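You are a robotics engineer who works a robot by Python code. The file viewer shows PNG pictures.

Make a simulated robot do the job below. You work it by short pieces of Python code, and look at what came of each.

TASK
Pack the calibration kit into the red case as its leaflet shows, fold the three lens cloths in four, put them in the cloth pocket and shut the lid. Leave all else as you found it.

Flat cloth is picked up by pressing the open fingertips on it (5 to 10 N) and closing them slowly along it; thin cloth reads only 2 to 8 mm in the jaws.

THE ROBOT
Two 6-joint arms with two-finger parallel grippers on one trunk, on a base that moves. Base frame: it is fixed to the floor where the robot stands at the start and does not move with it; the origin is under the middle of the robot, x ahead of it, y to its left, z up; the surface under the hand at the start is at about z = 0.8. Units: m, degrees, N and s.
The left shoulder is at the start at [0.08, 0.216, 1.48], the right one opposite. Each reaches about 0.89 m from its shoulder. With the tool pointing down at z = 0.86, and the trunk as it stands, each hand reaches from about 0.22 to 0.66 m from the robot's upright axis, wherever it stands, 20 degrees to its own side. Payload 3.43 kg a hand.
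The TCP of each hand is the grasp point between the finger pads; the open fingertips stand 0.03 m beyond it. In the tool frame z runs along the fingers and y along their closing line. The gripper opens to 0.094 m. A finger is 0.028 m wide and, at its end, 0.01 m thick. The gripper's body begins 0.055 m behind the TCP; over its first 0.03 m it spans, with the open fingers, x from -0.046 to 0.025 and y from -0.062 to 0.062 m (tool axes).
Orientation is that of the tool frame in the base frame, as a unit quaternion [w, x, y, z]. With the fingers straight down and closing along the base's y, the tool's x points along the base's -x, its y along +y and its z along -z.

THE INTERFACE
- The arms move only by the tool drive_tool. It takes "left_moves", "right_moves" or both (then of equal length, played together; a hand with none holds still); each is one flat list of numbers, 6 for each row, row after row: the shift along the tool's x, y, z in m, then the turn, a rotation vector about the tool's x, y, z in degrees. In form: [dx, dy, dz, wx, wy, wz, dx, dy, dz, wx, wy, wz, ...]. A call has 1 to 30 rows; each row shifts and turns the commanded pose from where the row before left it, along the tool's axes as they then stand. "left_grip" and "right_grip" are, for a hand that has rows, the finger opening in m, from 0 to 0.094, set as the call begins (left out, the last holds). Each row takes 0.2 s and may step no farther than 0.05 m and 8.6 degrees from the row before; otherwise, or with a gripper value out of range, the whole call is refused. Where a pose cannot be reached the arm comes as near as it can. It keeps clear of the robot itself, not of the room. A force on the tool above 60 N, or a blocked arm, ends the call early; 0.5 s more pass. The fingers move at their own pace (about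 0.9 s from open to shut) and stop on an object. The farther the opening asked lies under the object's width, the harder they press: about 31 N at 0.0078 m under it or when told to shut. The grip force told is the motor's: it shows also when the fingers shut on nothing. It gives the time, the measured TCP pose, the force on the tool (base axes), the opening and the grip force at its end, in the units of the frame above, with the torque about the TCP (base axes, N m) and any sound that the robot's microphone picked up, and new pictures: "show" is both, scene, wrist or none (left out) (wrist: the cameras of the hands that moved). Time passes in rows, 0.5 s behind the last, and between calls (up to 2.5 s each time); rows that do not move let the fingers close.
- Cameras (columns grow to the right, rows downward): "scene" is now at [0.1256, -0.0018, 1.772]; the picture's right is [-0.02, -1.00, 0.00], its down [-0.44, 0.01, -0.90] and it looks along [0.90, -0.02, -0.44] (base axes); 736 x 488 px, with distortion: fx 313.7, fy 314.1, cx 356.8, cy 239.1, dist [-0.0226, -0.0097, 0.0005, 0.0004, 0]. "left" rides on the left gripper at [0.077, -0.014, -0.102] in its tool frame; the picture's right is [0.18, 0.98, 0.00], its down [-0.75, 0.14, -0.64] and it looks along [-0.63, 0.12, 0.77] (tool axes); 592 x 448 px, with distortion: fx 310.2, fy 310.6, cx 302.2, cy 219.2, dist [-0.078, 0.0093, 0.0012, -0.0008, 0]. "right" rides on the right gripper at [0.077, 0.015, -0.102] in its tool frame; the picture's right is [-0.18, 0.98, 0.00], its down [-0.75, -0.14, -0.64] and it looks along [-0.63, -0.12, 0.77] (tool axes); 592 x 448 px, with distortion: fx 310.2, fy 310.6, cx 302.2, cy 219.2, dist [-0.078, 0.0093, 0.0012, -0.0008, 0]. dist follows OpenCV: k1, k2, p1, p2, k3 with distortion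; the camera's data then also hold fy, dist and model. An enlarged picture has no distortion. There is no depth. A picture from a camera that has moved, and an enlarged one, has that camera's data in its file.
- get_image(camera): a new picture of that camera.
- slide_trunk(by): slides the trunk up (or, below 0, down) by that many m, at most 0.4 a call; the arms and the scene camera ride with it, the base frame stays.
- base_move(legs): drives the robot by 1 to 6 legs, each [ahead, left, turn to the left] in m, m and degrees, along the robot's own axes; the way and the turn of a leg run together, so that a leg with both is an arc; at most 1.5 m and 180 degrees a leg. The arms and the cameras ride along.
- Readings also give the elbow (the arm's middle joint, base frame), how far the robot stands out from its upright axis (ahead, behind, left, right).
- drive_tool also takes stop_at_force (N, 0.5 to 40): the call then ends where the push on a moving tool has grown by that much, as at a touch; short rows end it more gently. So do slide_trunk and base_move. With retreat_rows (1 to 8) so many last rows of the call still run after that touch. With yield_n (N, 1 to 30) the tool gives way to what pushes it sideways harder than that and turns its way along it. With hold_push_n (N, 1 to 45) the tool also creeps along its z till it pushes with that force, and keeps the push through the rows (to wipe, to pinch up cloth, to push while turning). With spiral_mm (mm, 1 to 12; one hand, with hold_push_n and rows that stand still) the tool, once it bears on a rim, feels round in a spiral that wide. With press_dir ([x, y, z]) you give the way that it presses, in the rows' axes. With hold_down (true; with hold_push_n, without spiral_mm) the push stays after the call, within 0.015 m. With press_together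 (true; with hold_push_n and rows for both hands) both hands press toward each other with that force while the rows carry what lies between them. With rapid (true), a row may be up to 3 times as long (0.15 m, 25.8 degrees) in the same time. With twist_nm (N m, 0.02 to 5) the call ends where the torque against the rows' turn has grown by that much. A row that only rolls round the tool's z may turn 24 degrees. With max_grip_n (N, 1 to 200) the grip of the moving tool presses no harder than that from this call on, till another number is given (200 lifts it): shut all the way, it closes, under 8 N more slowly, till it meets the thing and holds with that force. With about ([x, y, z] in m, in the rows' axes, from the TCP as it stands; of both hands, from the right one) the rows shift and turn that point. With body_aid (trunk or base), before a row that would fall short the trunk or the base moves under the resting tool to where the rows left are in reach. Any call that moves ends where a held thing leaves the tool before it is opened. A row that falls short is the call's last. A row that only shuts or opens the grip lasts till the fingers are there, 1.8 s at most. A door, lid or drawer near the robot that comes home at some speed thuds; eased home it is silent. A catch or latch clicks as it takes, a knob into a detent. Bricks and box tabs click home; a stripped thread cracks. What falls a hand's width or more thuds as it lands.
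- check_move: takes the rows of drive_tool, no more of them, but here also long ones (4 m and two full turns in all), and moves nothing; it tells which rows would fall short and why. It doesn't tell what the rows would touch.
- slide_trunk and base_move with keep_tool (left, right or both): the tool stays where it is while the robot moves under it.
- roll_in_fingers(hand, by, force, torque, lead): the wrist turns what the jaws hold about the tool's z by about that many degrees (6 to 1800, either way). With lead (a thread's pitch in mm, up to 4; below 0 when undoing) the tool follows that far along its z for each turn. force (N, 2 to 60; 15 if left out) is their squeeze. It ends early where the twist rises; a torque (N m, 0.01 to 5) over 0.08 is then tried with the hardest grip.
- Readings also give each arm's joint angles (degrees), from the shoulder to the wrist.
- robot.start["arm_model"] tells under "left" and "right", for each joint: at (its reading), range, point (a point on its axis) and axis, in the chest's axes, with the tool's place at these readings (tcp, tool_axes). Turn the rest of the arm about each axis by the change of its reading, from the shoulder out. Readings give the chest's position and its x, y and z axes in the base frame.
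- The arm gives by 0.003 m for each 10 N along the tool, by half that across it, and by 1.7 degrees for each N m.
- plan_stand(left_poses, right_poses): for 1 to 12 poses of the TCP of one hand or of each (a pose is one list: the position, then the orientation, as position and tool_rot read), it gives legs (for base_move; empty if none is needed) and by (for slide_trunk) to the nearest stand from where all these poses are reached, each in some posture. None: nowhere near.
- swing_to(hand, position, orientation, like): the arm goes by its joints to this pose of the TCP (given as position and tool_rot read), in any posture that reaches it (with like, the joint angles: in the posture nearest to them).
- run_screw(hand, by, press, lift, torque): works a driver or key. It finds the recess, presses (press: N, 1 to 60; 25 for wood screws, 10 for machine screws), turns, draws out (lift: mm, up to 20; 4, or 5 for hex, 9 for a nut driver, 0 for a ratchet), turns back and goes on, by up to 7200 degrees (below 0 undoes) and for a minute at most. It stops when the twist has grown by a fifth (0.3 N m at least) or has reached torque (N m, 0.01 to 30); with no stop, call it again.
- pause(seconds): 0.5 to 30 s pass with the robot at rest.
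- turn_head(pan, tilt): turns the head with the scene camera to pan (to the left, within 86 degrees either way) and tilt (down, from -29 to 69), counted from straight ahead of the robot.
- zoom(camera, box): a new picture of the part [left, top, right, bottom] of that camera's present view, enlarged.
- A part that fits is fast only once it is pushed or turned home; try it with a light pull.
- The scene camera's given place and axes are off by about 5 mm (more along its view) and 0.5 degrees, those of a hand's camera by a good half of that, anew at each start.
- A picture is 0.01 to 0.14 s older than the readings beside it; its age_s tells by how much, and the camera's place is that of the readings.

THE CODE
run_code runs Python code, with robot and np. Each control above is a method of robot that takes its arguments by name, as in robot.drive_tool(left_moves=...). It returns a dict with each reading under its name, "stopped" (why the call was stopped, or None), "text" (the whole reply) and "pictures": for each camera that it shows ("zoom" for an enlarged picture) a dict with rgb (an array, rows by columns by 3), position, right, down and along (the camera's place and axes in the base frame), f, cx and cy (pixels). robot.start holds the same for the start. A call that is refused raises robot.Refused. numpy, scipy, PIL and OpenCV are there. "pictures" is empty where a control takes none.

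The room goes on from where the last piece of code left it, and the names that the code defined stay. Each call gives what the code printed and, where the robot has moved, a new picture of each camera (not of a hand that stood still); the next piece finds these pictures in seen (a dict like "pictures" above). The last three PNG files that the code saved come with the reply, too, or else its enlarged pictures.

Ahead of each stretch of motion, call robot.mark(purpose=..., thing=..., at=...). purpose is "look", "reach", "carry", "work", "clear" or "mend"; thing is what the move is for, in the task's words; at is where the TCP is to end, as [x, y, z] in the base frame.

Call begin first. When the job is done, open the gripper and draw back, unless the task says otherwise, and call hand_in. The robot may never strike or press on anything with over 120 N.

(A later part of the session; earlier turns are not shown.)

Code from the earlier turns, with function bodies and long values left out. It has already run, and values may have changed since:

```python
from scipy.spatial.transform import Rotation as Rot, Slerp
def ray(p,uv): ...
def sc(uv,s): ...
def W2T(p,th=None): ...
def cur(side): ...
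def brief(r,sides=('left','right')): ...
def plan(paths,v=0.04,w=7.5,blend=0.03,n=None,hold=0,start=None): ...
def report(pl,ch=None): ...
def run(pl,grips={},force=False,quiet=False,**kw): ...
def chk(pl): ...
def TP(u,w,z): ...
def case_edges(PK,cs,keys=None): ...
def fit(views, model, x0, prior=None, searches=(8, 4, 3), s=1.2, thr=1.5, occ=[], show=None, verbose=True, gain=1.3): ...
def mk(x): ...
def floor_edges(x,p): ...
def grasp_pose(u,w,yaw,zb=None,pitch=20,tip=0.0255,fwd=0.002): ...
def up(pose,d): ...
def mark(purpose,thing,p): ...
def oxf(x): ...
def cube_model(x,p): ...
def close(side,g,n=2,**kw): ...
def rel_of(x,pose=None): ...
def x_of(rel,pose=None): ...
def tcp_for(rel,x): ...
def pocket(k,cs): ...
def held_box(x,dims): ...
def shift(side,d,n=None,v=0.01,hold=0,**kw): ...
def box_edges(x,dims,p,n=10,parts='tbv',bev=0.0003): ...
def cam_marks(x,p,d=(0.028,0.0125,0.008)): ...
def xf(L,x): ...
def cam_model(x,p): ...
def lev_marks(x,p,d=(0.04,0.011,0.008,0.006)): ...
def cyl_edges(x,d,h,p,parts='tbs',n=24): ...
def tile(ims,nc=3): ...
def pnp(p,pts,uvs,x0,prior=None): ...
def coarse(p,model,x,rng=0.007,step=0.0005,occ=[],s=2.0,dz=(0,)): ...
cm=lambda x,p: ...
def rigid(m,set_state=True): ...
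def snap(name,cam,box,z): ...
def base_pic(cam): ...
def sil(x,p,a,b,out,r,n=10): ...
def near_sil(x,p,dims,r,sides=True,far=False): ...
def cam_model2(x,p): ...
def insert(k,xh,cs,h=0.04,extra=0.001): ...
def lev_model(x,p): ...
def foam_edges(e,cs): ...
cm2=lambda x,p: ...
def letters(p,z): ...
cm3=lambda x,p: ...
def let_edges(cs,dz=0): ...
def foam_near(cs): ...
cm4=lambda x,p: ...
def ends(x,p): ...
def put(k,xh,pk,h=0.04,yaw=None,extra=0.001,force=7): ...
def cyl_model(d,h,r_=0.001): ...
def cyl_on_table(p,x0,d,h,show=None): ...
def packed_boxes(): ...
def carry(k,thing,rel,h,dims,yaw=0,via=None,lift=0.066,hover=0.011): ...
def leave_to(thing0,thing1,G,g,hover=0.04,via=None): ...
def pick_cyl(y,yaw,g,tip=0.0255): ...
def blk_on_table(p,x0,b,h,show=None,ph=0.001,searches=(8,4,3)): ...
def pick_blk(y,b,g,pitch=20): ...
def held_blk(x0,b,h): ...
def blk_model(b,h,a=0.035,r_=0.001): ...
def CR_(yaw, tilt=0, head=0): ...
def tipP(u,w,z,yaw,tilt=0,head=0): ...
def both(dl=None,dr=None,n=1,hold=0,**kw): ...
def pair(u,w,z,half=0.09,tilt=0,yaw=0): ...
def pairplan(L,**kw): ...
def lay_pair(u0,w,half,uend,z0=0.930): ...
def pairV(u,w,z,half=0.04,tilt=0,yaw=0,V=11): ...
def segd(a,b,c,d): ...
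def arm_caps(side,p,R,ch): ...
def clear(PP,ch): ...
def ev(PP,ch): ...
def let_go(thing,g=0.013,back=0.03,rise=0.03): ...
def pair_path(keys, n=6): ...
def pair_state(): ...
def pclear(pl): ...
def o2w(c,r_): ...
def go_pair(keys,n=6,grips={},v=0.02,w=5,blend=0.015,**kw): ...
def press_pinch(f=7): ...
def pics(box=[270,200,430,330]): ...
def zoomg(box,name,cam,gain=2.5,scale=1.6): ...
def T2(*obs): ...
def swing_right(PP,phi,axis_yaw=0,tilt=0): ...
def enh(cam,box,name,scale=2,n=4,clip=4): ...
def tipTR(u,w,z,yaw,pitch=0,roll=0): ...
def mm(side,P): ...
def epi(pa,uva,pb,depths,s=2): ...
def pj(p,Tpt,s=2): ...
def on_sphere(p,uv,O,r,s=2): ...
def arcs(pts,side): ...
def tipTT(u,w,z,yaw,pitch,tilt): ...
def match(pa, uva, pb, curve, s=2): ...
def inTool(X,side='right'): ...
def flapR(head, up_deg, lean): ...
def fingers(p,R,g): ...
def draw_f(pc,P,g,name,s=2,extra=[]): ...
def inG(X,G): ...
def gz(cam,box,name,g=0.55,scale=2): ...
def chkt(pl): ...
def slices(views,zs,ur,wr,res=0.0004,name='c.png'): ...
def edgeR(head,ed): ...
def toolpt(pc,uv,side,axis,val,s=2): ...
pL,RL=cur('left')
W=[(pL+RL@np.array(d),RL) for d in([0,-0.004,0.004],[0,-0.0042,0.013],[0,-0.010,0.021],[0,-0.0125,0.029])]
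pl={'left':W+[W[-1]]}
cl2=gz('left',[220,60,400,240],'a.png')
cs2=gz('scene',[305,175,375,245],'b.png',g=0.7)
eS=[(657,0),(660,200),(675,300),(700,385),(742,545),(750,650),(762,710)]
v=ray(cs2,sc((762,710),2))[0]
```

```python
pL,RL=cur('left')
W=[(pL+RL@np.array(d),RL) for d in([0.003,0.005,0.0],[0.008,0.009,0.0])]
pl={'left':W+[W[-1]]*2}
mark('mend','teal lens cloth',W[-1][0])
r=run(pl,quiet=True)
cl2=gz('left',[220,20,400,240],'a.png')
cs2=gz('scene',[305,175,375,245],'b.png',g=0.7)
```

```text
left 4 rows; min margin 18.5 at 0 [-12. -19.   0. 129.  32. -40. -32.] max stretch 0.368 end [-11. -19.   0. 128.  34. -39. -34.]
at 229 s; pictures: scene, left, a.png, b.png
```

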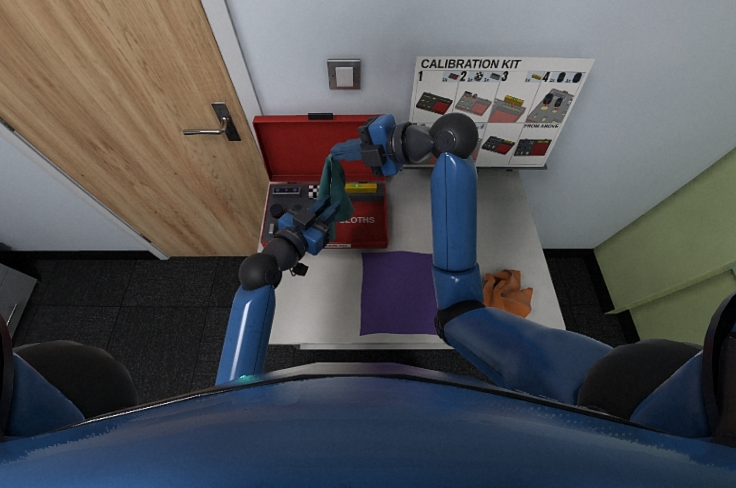

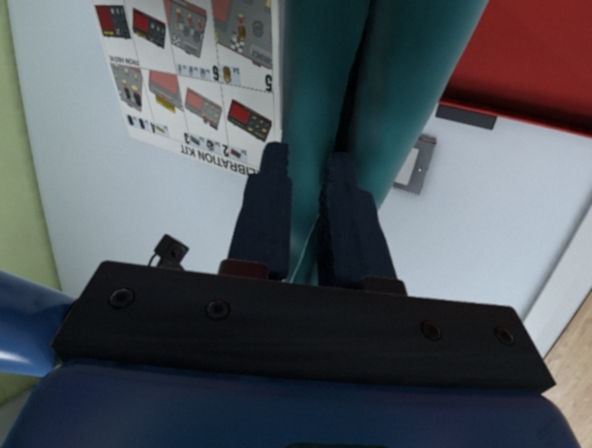

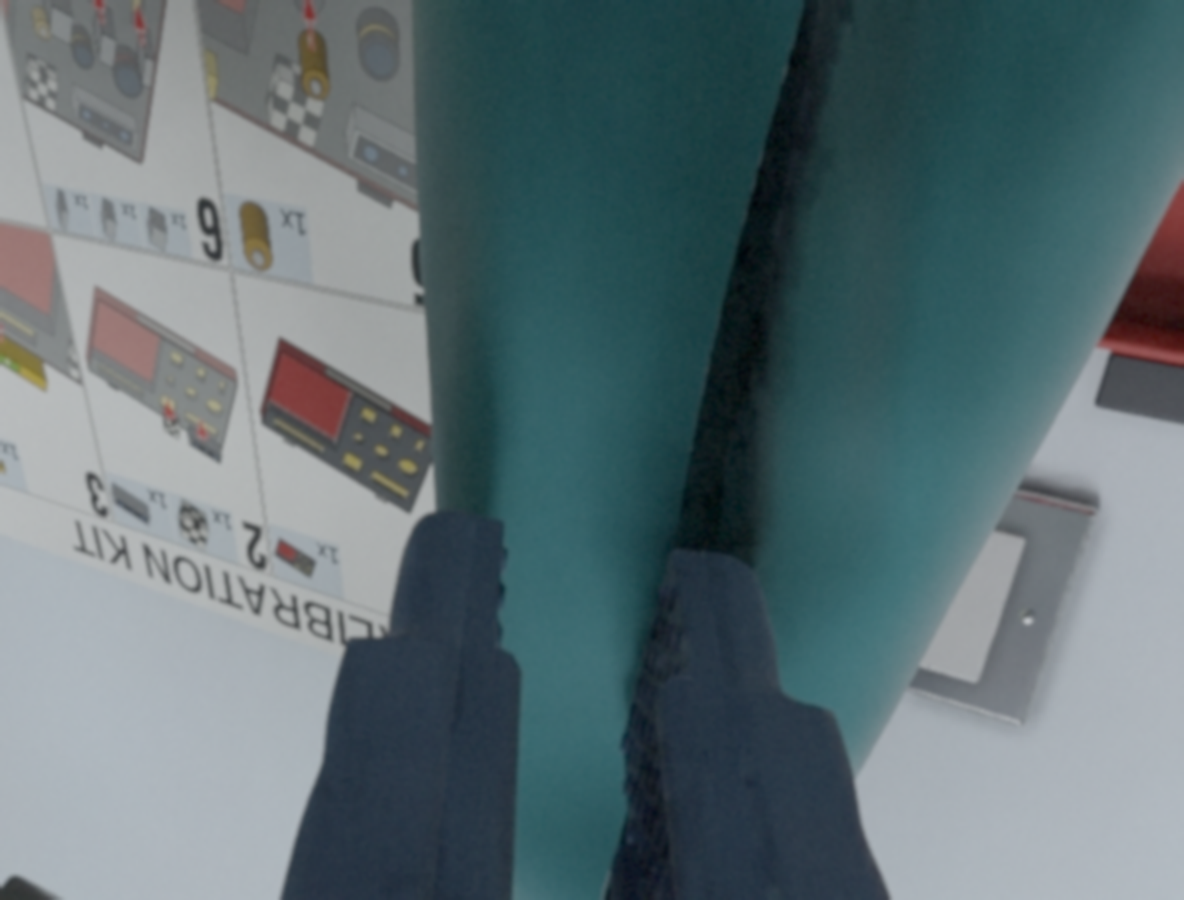

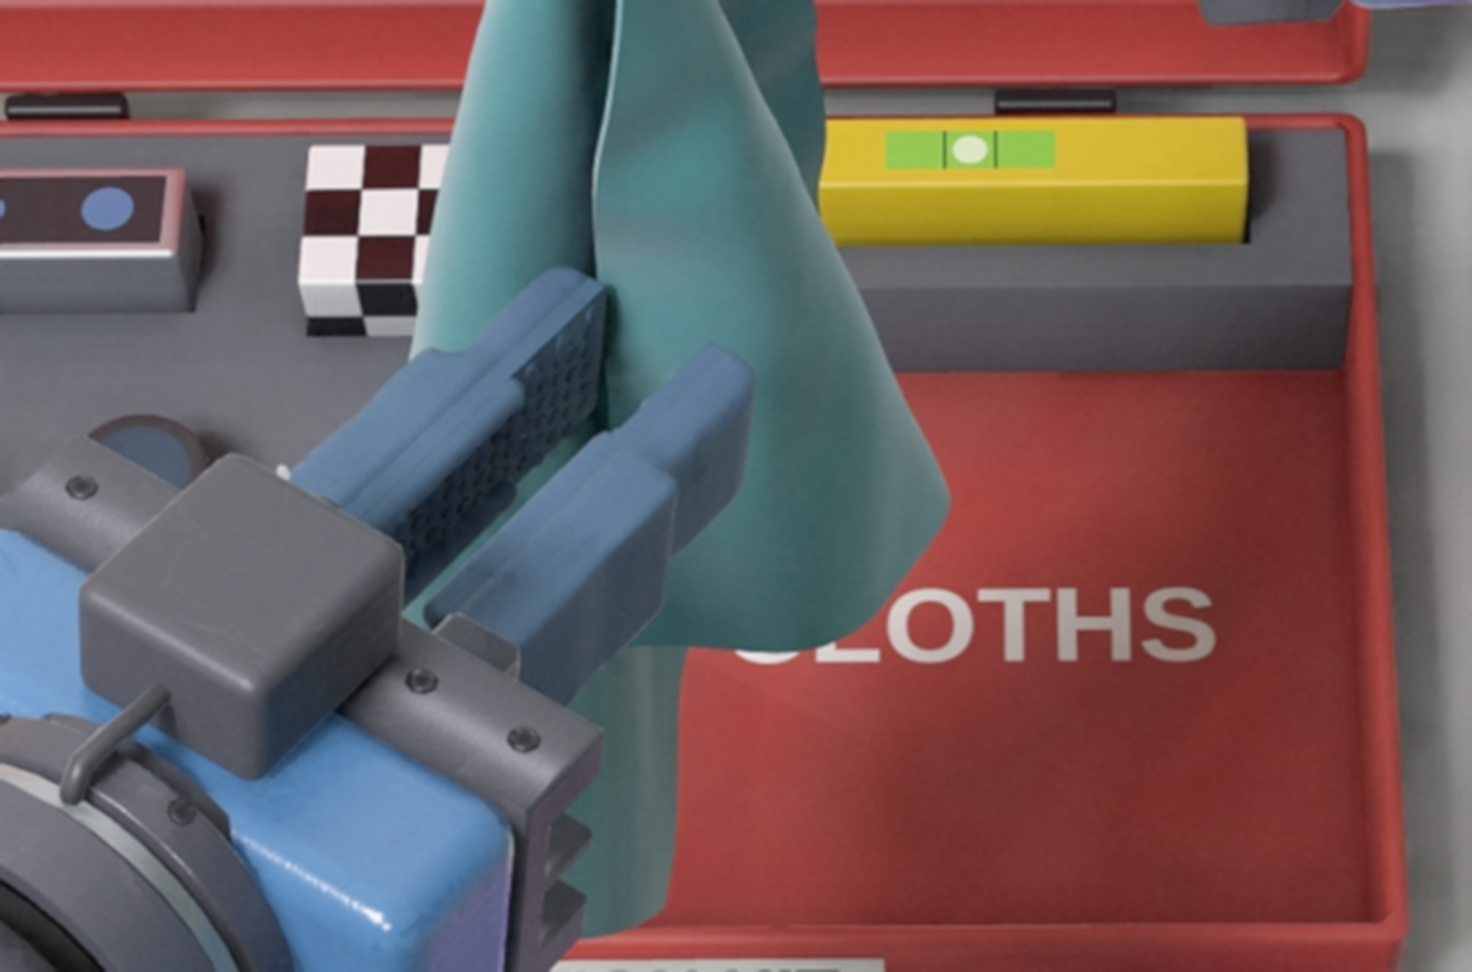

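```python
pL,RL=cur('left');U=np.array([-0.014,0.0097,0.03])
def about(pt,d,rv):
    R=RL@Rot.from_rotvec(np.radians(rv)).as_matrix();return (pL+RL@(pt+np.array(d))-R@pt,R)
A1=about(U,[0,-0.011,0],[0,0,0])
for rv in([0,-22,8],[8,-22,8],[12,-22,8]):
    A2=about(U,[0,-0.012,-0.003],rv)
    pl=plan({'left':[A1,A2]},v=0.006,w=5,blend=0.002);report(pl);chk(pl)
    print(W2T(TP(0,0,0)+A2[1][:,2]),RL.T@(A2[0]+A2[1]@[0.014,0.0097,0.03]-pL))
```

```text
left 8 rows; min margin 19.0 at 1 [-12. -19.   0. 128.  32. -38. -32.] max stretch 0.441 end [ -10.  -20.    0.  113.  104.  -24. -111.]
every row is in reach
[ 0.8211 -0.5548  0.1341] [0.0117 0.0015 0.0375]
left 8 rows; min margin 19.0 at 1 [-12. -19.   0. 128.  32. -38. -32.] max stretch 0.447 end [  -4.  -18.    0.  111.   97.  -38. -102.]
every row is in reach
[ 0.7388 -0.6626  0.1233] [0.0117 0.0008 0.0377]
left 9 rows; min margin 19.0 at 1 [-12. -19.   0. 128.  32. -38. -33.] max stretch 0.451 end [  -1.  -16.    0.  110.   96.  -45. -100.]
every row is in reach
[ 0.6921 -0.7119  0.1187] [0.0117 0.0004 0.0378]
at 230 s; pictures: scene
```

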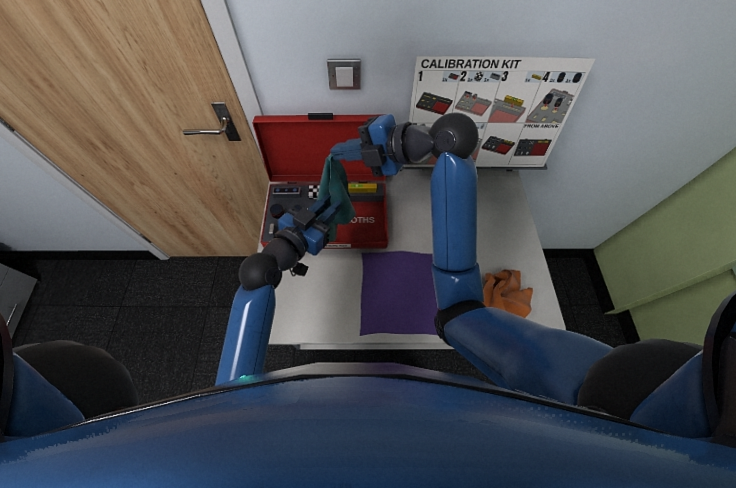

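```python
A1=about(U,[0,-0.013,-0.002],[0,0,0])
pl=plan({'left':[A1]},v=0.005,w=5,hold=1)
mark('mend','teal lens cloth',A1[0])
r=run(pl,quiet=True)
cl2=gz('left',[220,20,400,240],'a.png')
cs2=gz('scene',[305,175,375,245],'b.png',g=0.7)
```

```text
left 5 rows; min margin 18.5 at 3 [-13. -20.   0. 128.  31. -38. -31.] max stretch 0.368 end [-13. -20.   0. 128.  31. -38. -31.]
at 231 s; pictures: scene, left, a.png, b.png
```

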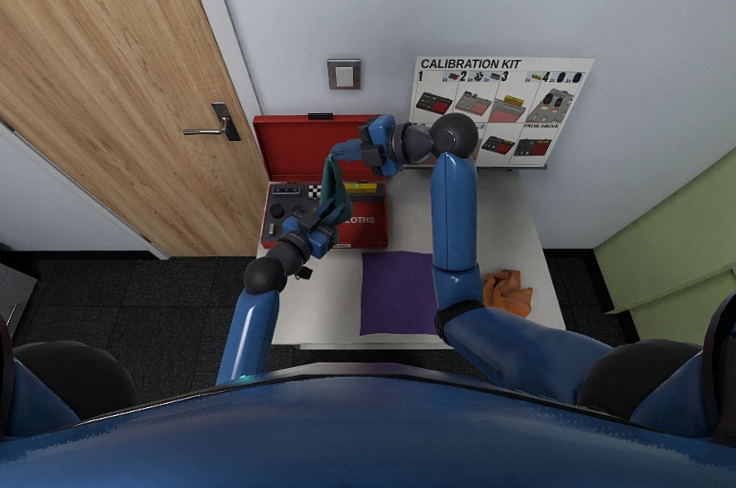

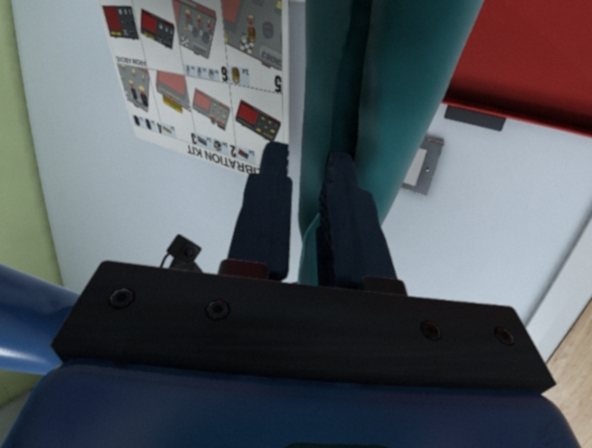

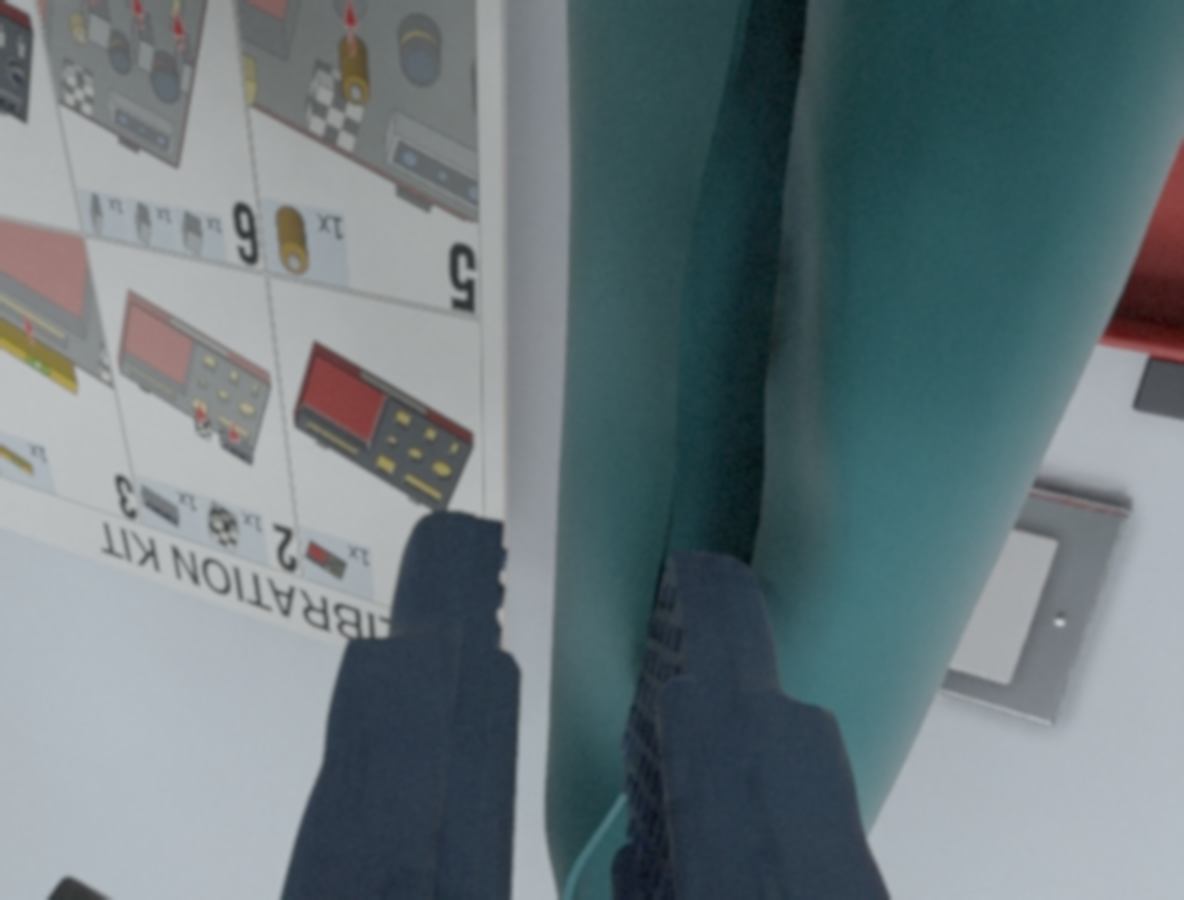

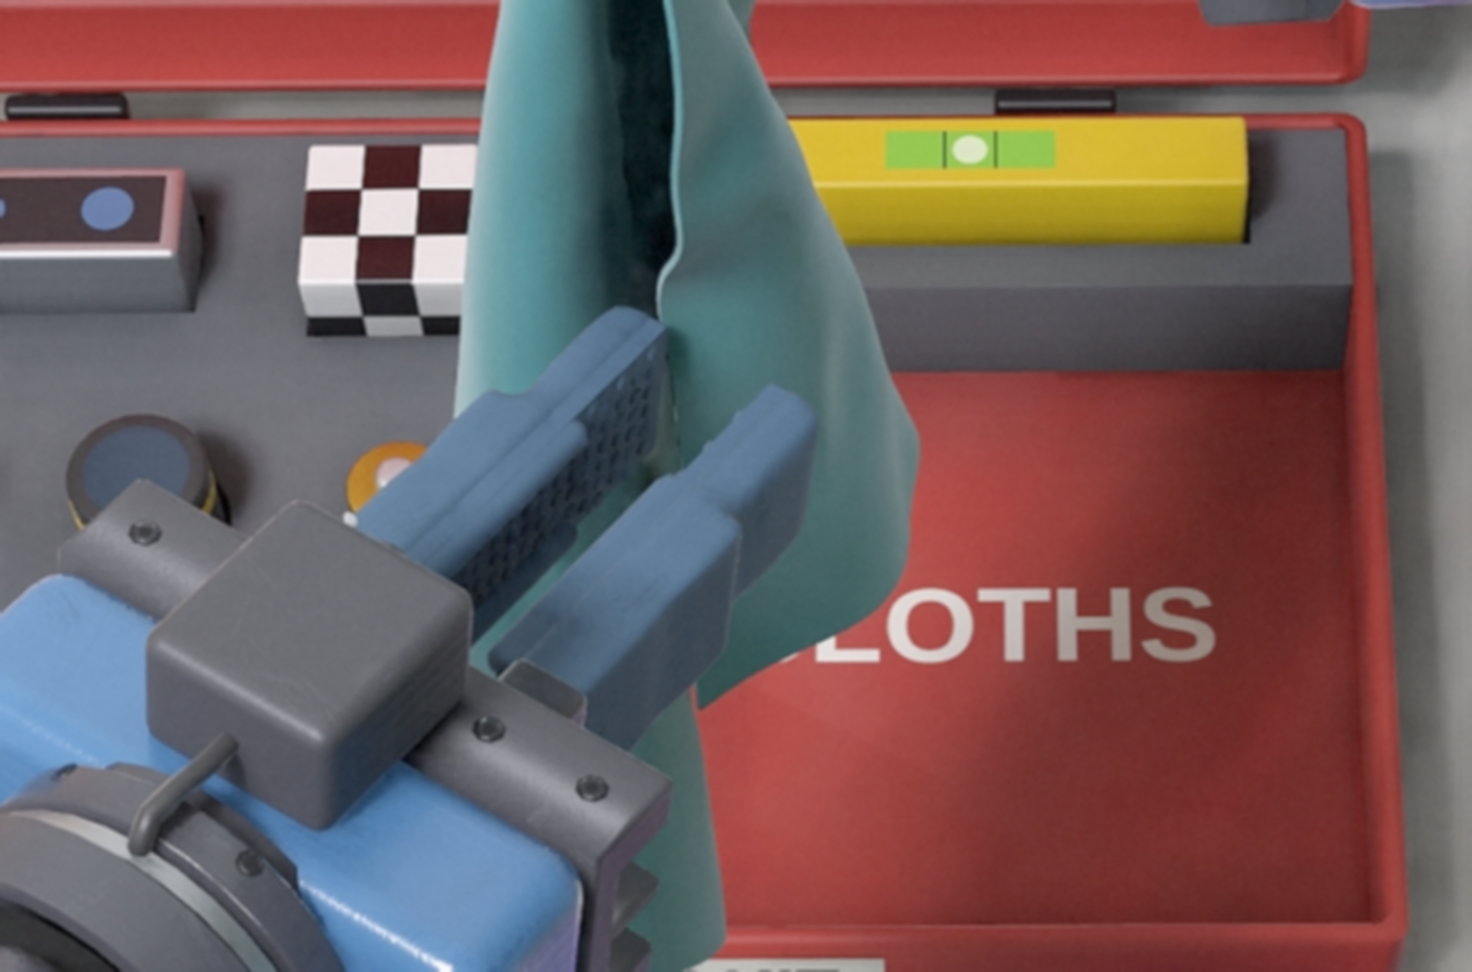

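```python
pL,RL=cur('left')
A1=about(U,[0,-0.001,-0.001],[2,-5,13])
A2=about(U,[0,-0.001,-0.002],[8,-26,13])
pl=plan({'left':[A1,A2]},v=0.006,w=6,blend=0.001,hold=1);chk(pl)
print(RL.T@(A2[0]+A2[1]@[0.014,0.0097,0.03]-pL))
mark('mend','teal lens cloth',A2[0])
r=run(pl,quiet=True)
cl2=gz('left',[220,20,400,240],'a.png')
cs2=gz('scene',[305,175,375,245],'b.png',g=0.7)
```

```text
every row is in reach
[0.0105 0.0139 0.0406]
left 8 rows; min margin 19.2 at 0 [-12. -20.   0. 128.  34. -37. -37.] max stretch 0.461 end [  -3.  -17.    0.  108.  105.  -41. -115.]
at 234 s; pictures: scene, left, a.png, b.png
```

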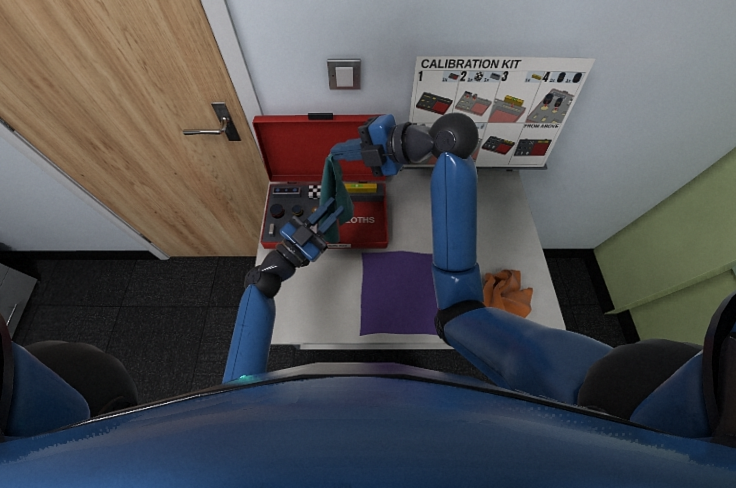

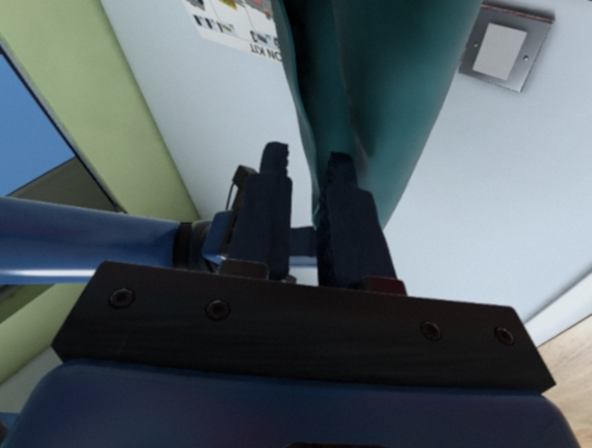

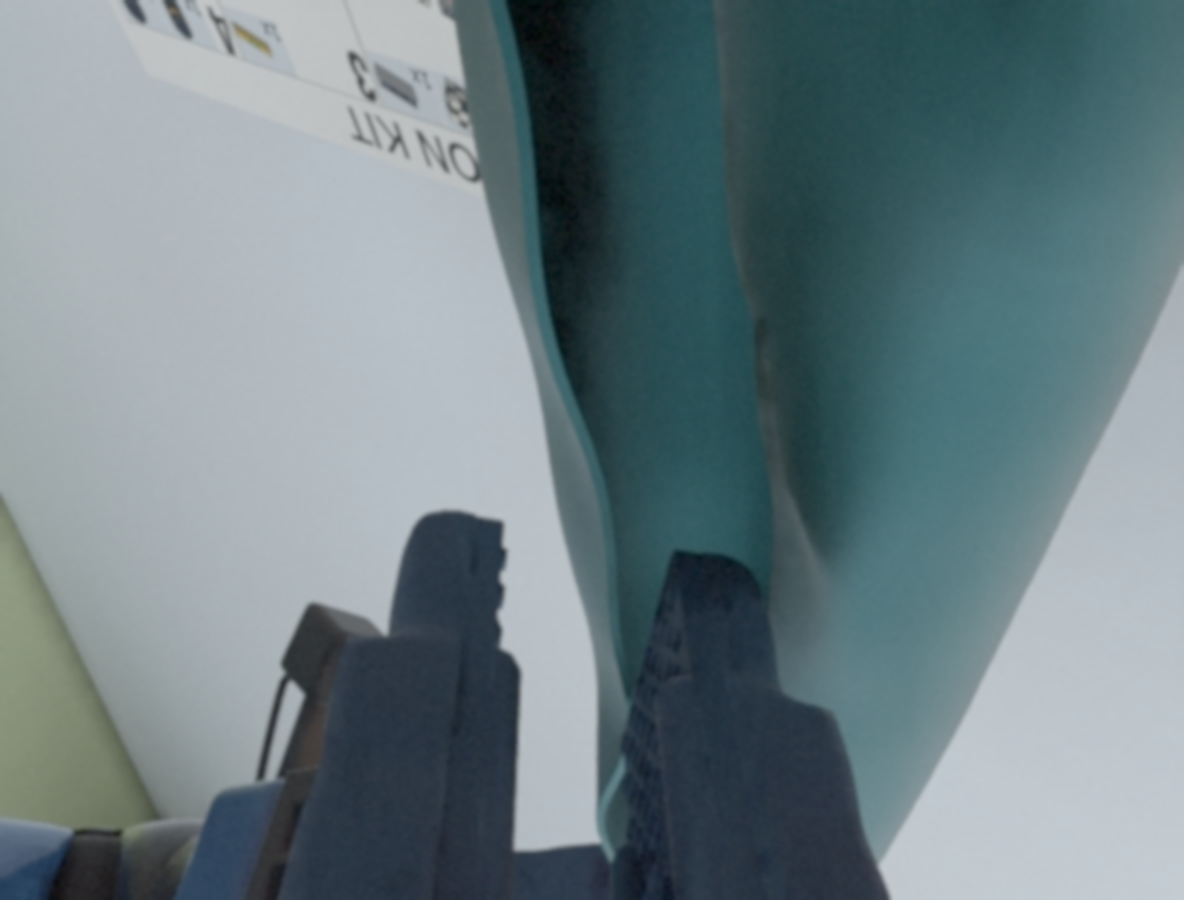

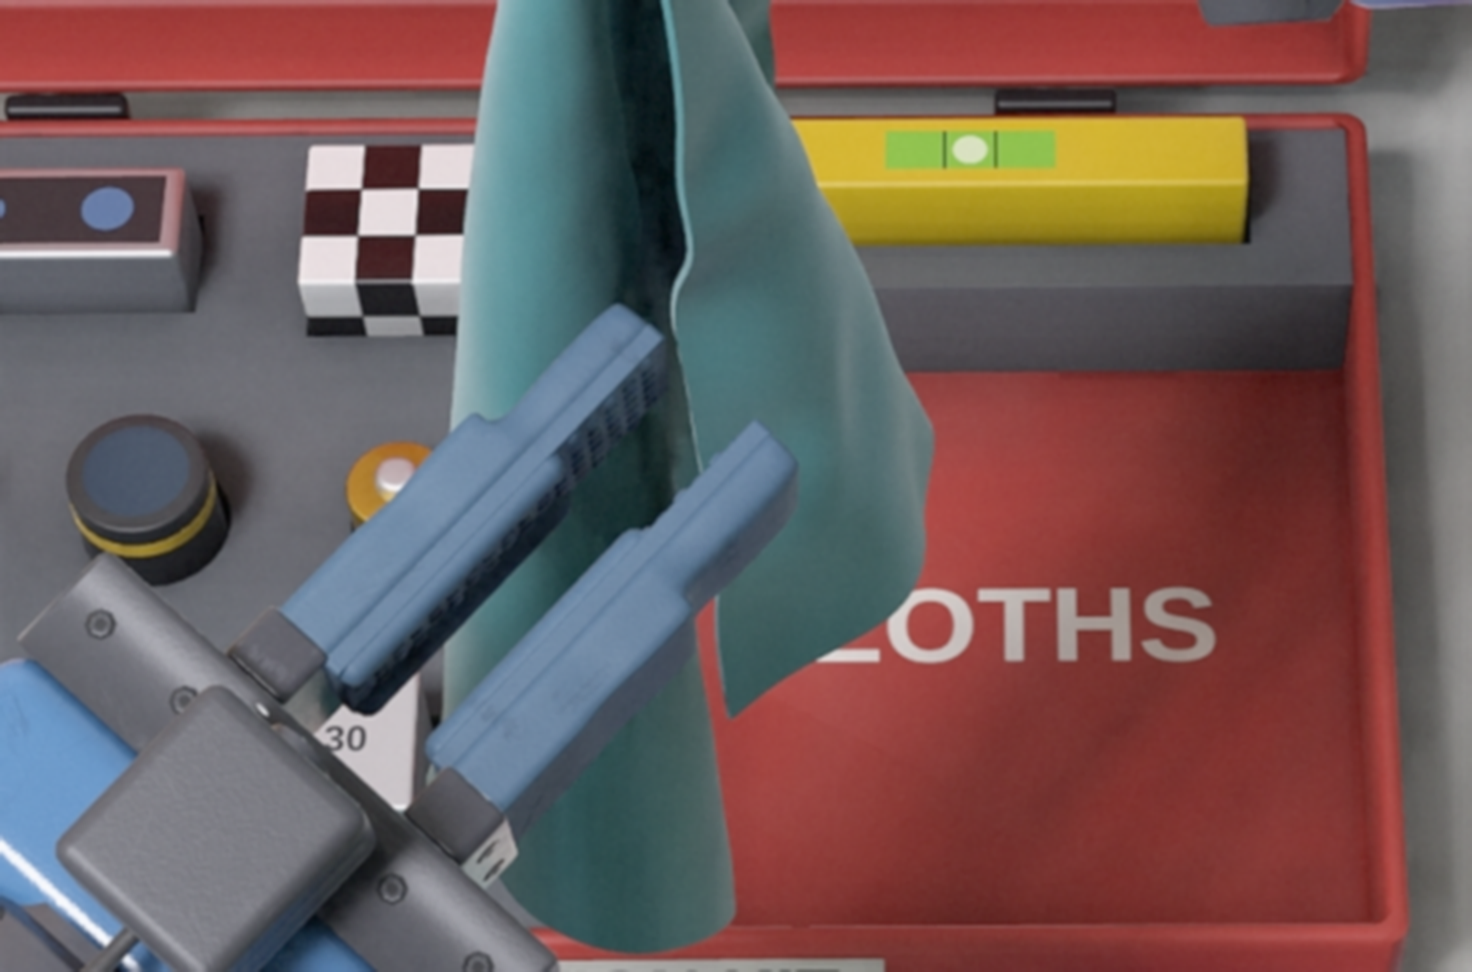

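```python
eS=[(665,0),(680,90),(680,180),(688,250),(675,300),(675,340),(690,400),(700,470),(715,600),(722,660),(731,716)]
for uv in((497,5),(528,150),(545,310),(590,450),(610,550),(618,640),(630,700),(622,765),(602,830)):
    m=match(cl2,uv,cs2,eS);print(uv,m,inTool(m[0],'left'))
print(toolpt(cl2,(672,552),'left',2,0.03),toolpt(cl2,(624,740),'left',2,0.03))
pL,RL=cur('left');print(pj(cs2,W2T(pL+RL@[-0.014,0.0097,0.03])))
```

```text
(497, 5) (array([0.6574, 0.2722, 1.0336]), np.float64(0.1), array([721., 654.])) [ 0.0652 -0.0182  0.011 ]
(528, 150) (array([0.6592, 0.2725, 1.0446]), np.float64(0.0), array([716., 612.])) [ 0.0553 -0.0143  0.0142]
(545, 310) (array([0.6596, 0.2726, 1.0587]), np.float64(0.1), array([711., 568.])) [ 0.0419 -0.0106  0.0169]
(590, 450) (array([0.6642, 0.2732, 1.0759]), np.float64(0.1), array([702., 490.])) [ 0.0269 -0.0032  0.023 ]
(610, 550) (array([0.6666, 0.2736, 1.0904]), np.float64(0.1), array([694., 428.])) [0.0138 0.002  0.0271]
(618, 640) (array([0.6666, 0.2743, 1.1038]), np.float64(0.0), array([686., 382.])) [0.001  0.0056 0.0292]
(630, 700) (array([0.6676, 0.2752, 1.1146]), np.float64(0.0), array([675., 338.])) [-0.0088  0.0095  0.0313]
(622, 765) (array([0.6669, 0.2741, 1.1273]), np.float64(0.0), array([676., 295.])) [-0.0213  0.0112  0.0338]
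(602, 830) (array([0.6652, 0.2713, 1.1423]), np.float64(0.0), array([688., 246.])) [-0.0363  0.0116  0.0373]
[0.0134 0.0095 0.03  ] [-0.0143  0.0098  0.03  ]
[668. 333.]
at 234 s; pictures: none, as the robot has not moved
```

```python
pL,RL=cur('left');F0=W2T(pL+RL@[0,0.0097,0.03]);print(F0,W2T(TP(0,0,0)+RL[:,2]),W2T(TP(0,0,0)+RL[:,0]))
g=0.028;Fy=np.array([0,g/2+0.0008,0.03])
def atF(F,R): return (TP(*F)-R@Fy,R)
R2=RL@Rot.from_rotvec(np.radians([0,5,-8])).as_matrix()
W=[atF(F0+[0.002,-0.001,-0.025],RL),atF([0.671,0.274,1.030],R2)]
pl=plan({'left':W},v=0.011,w=5,blend=0.01,hold=2);chk(pl)
mark('mend','teal lens cloth',W[-1][0])
r=run(pl,grips={'left':g},quiet=True)
cl2=gz('left',[220,60,400,260],'a.png')
cs2=gz('scene',[305,190,375,260],'b.png',g=0.7)
```

```text
[0.6694 0.2767 1.1059] [ 0.7174 -0.6718  0.1848] [ 0.2948  0.0523 -0.9541]
every row is in reach
left 10 rows; min margin 40.0 at 0 [  -4.  -17.    0.  107.  107.  -41. -117.] max stretch 0.505 end [  -5.  -16.    0.   97.  110.  -40. -117.]
at 236 s; pictures: scene, left, a.png, b.png
```

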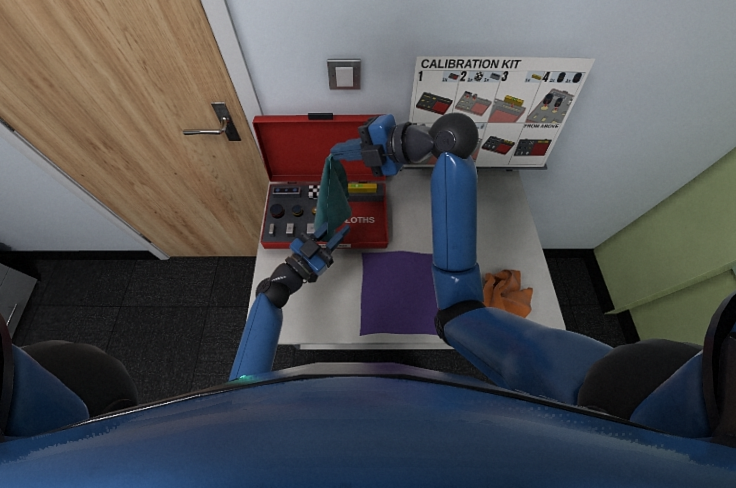

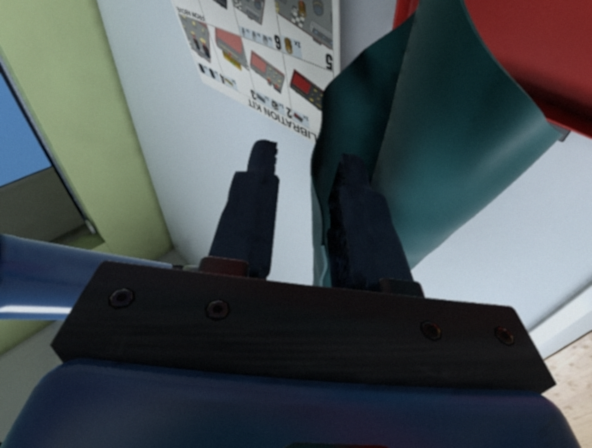

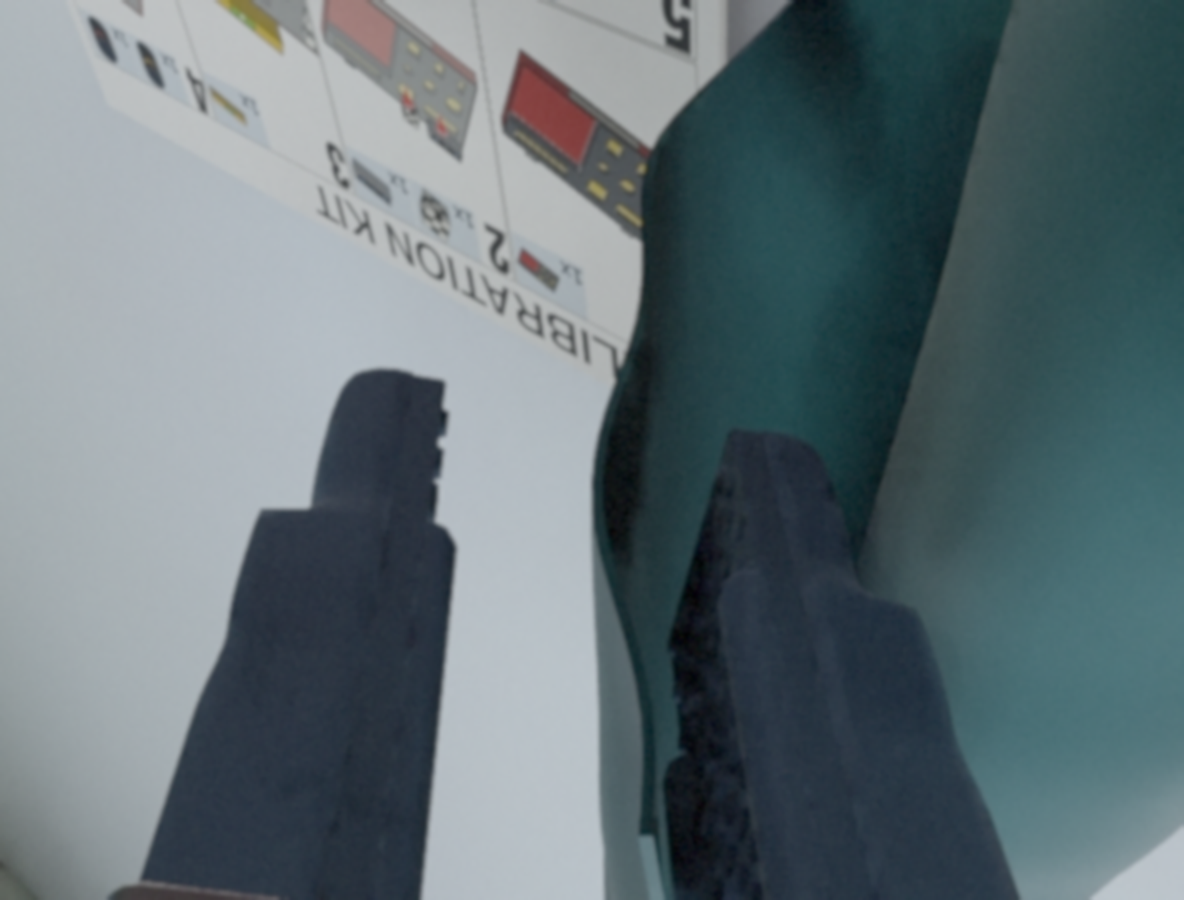

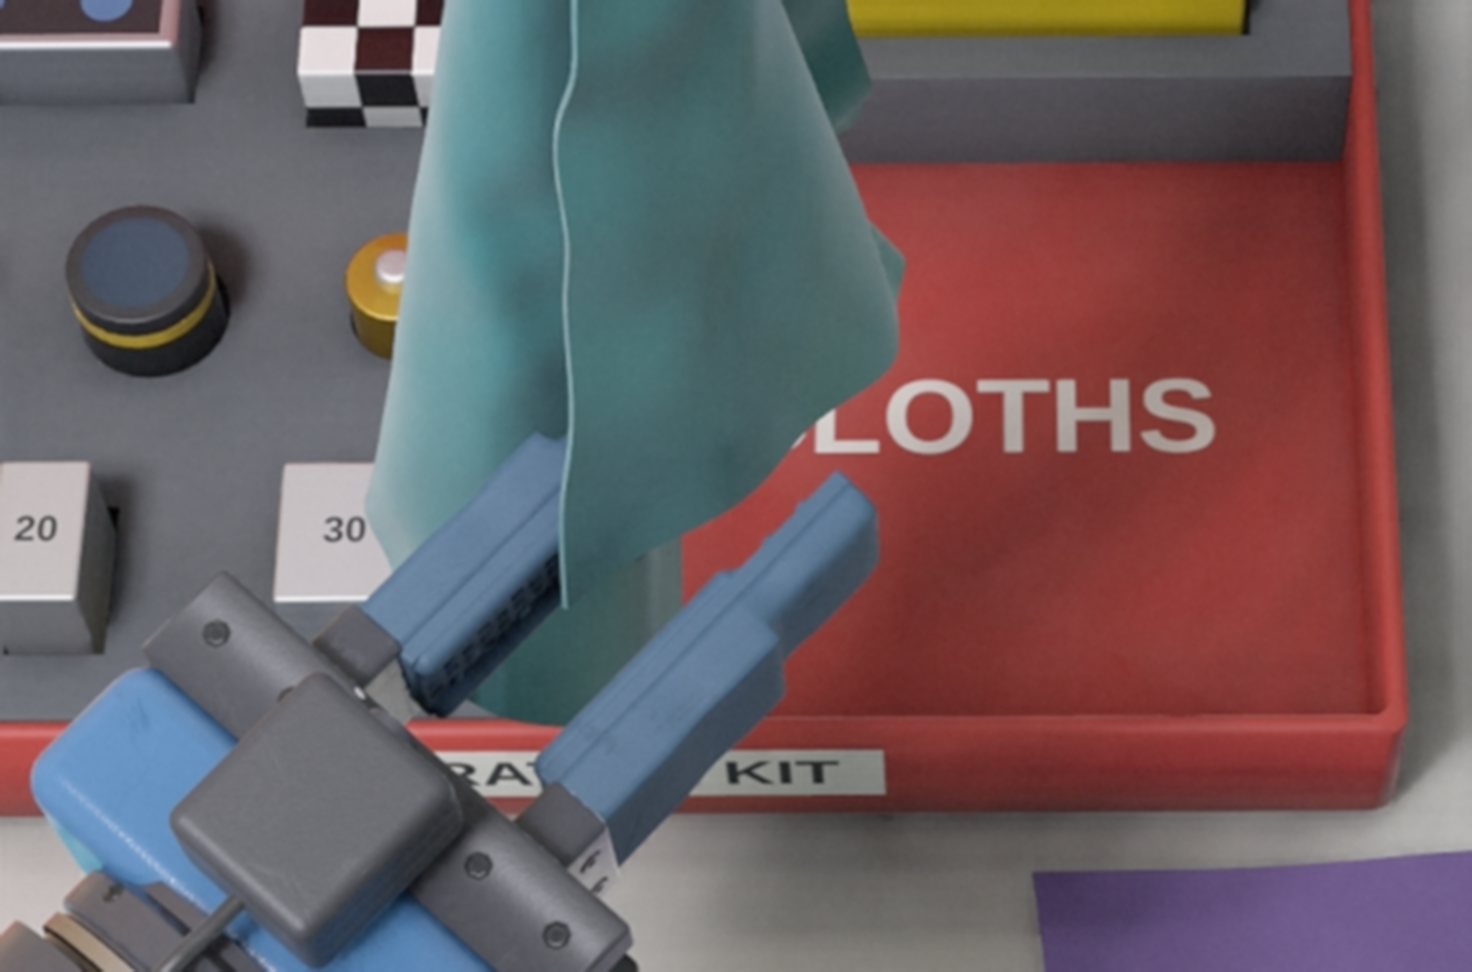

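```python
K2,e=T2((cl2,(645,835),2),(cs2,(566,607),2));print(K2,e,inTool(K2,'left'))
low=[(566,607),(660,545),(735,505),(800,430),(890,365)]
for uv in((645,700),(615,580),(598,480),(630,360)):
    m=match(cl2,uv,cs2,low);print(uv,m,inTool(m[0],'left'))
```

```text
[0.6297 0.2988 1.025 ] [0.1 0.1] [-0.0008  0.0063 -0.0179]
(645, 700) (array([0.6387, 0.2905, 1.021 ]), np.float64(0.0), array([618., 573.])) [ 0.0044  0.0057 -0.0061]
(615, 580) (array([0.6479, 0.2788, 1.0197]), np.float64(0.1), array([686., 531.])) [0.0069 0.003  0.0083]
(598, 480) (array([0.6571, 0.2682, 1.0182]), np.float64(0.0), array([748., 490.])) [0.0096 0.0011 0.0221]
(630, 360) (array([0.6719, 0.2594, 1.0143]), np.float64(0.1), array([800., 430.])) [0.0155 0.0039 0.0385]
at 236 s; pictures: none, as the robot has not moved
```

```python
pL,RL=cur('left')
P=(pL+RL@np.array([-0.007,0.004,-0.029]),RL)
pl=plan({'left':[P]},v=0.01,w=5,hold=1)
mark('mend','teal lens cloth',P[0])
r=run(pl,quiet=True)
r=close('left',0.0,n=3);brief(r,['left'])
cl2=gz('left',[220,60,400,260],'a.png')
cs2=gz('scene',[305,190,375,260],'b.png',g=0.7)
```

```text
left 6 rows; min margin 46.2 at 4 [   0.  -20.    0.  101.  108.  -45. -115.] max stretch 0.504 end [   0.  -20.    0.  101.  108.  -45. -115.]
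t 239.2 stopped: None
left T [0.6189 0.3047 1.0298] yaw -41.8 pitch 82.2 roll 5.4 F [0.3, 0.0, 0.8] Tq [-0.02, 0.11, -0.11] w 0.002 gf 30.7 q [0.2, -19.9, 0.0, 100.9, 107.5, -44.8, -114.3]
base [0.2221, 0.1743, -14.9] chest [0.221, 0.1752, 1.4494] out [0.58, 0.38, 0.35, 0.35]
  > left joints allow a turn about the tool's z of: [50.0, -280.0]
at 240 s; pictures: scene, left, a.png, b.png
```

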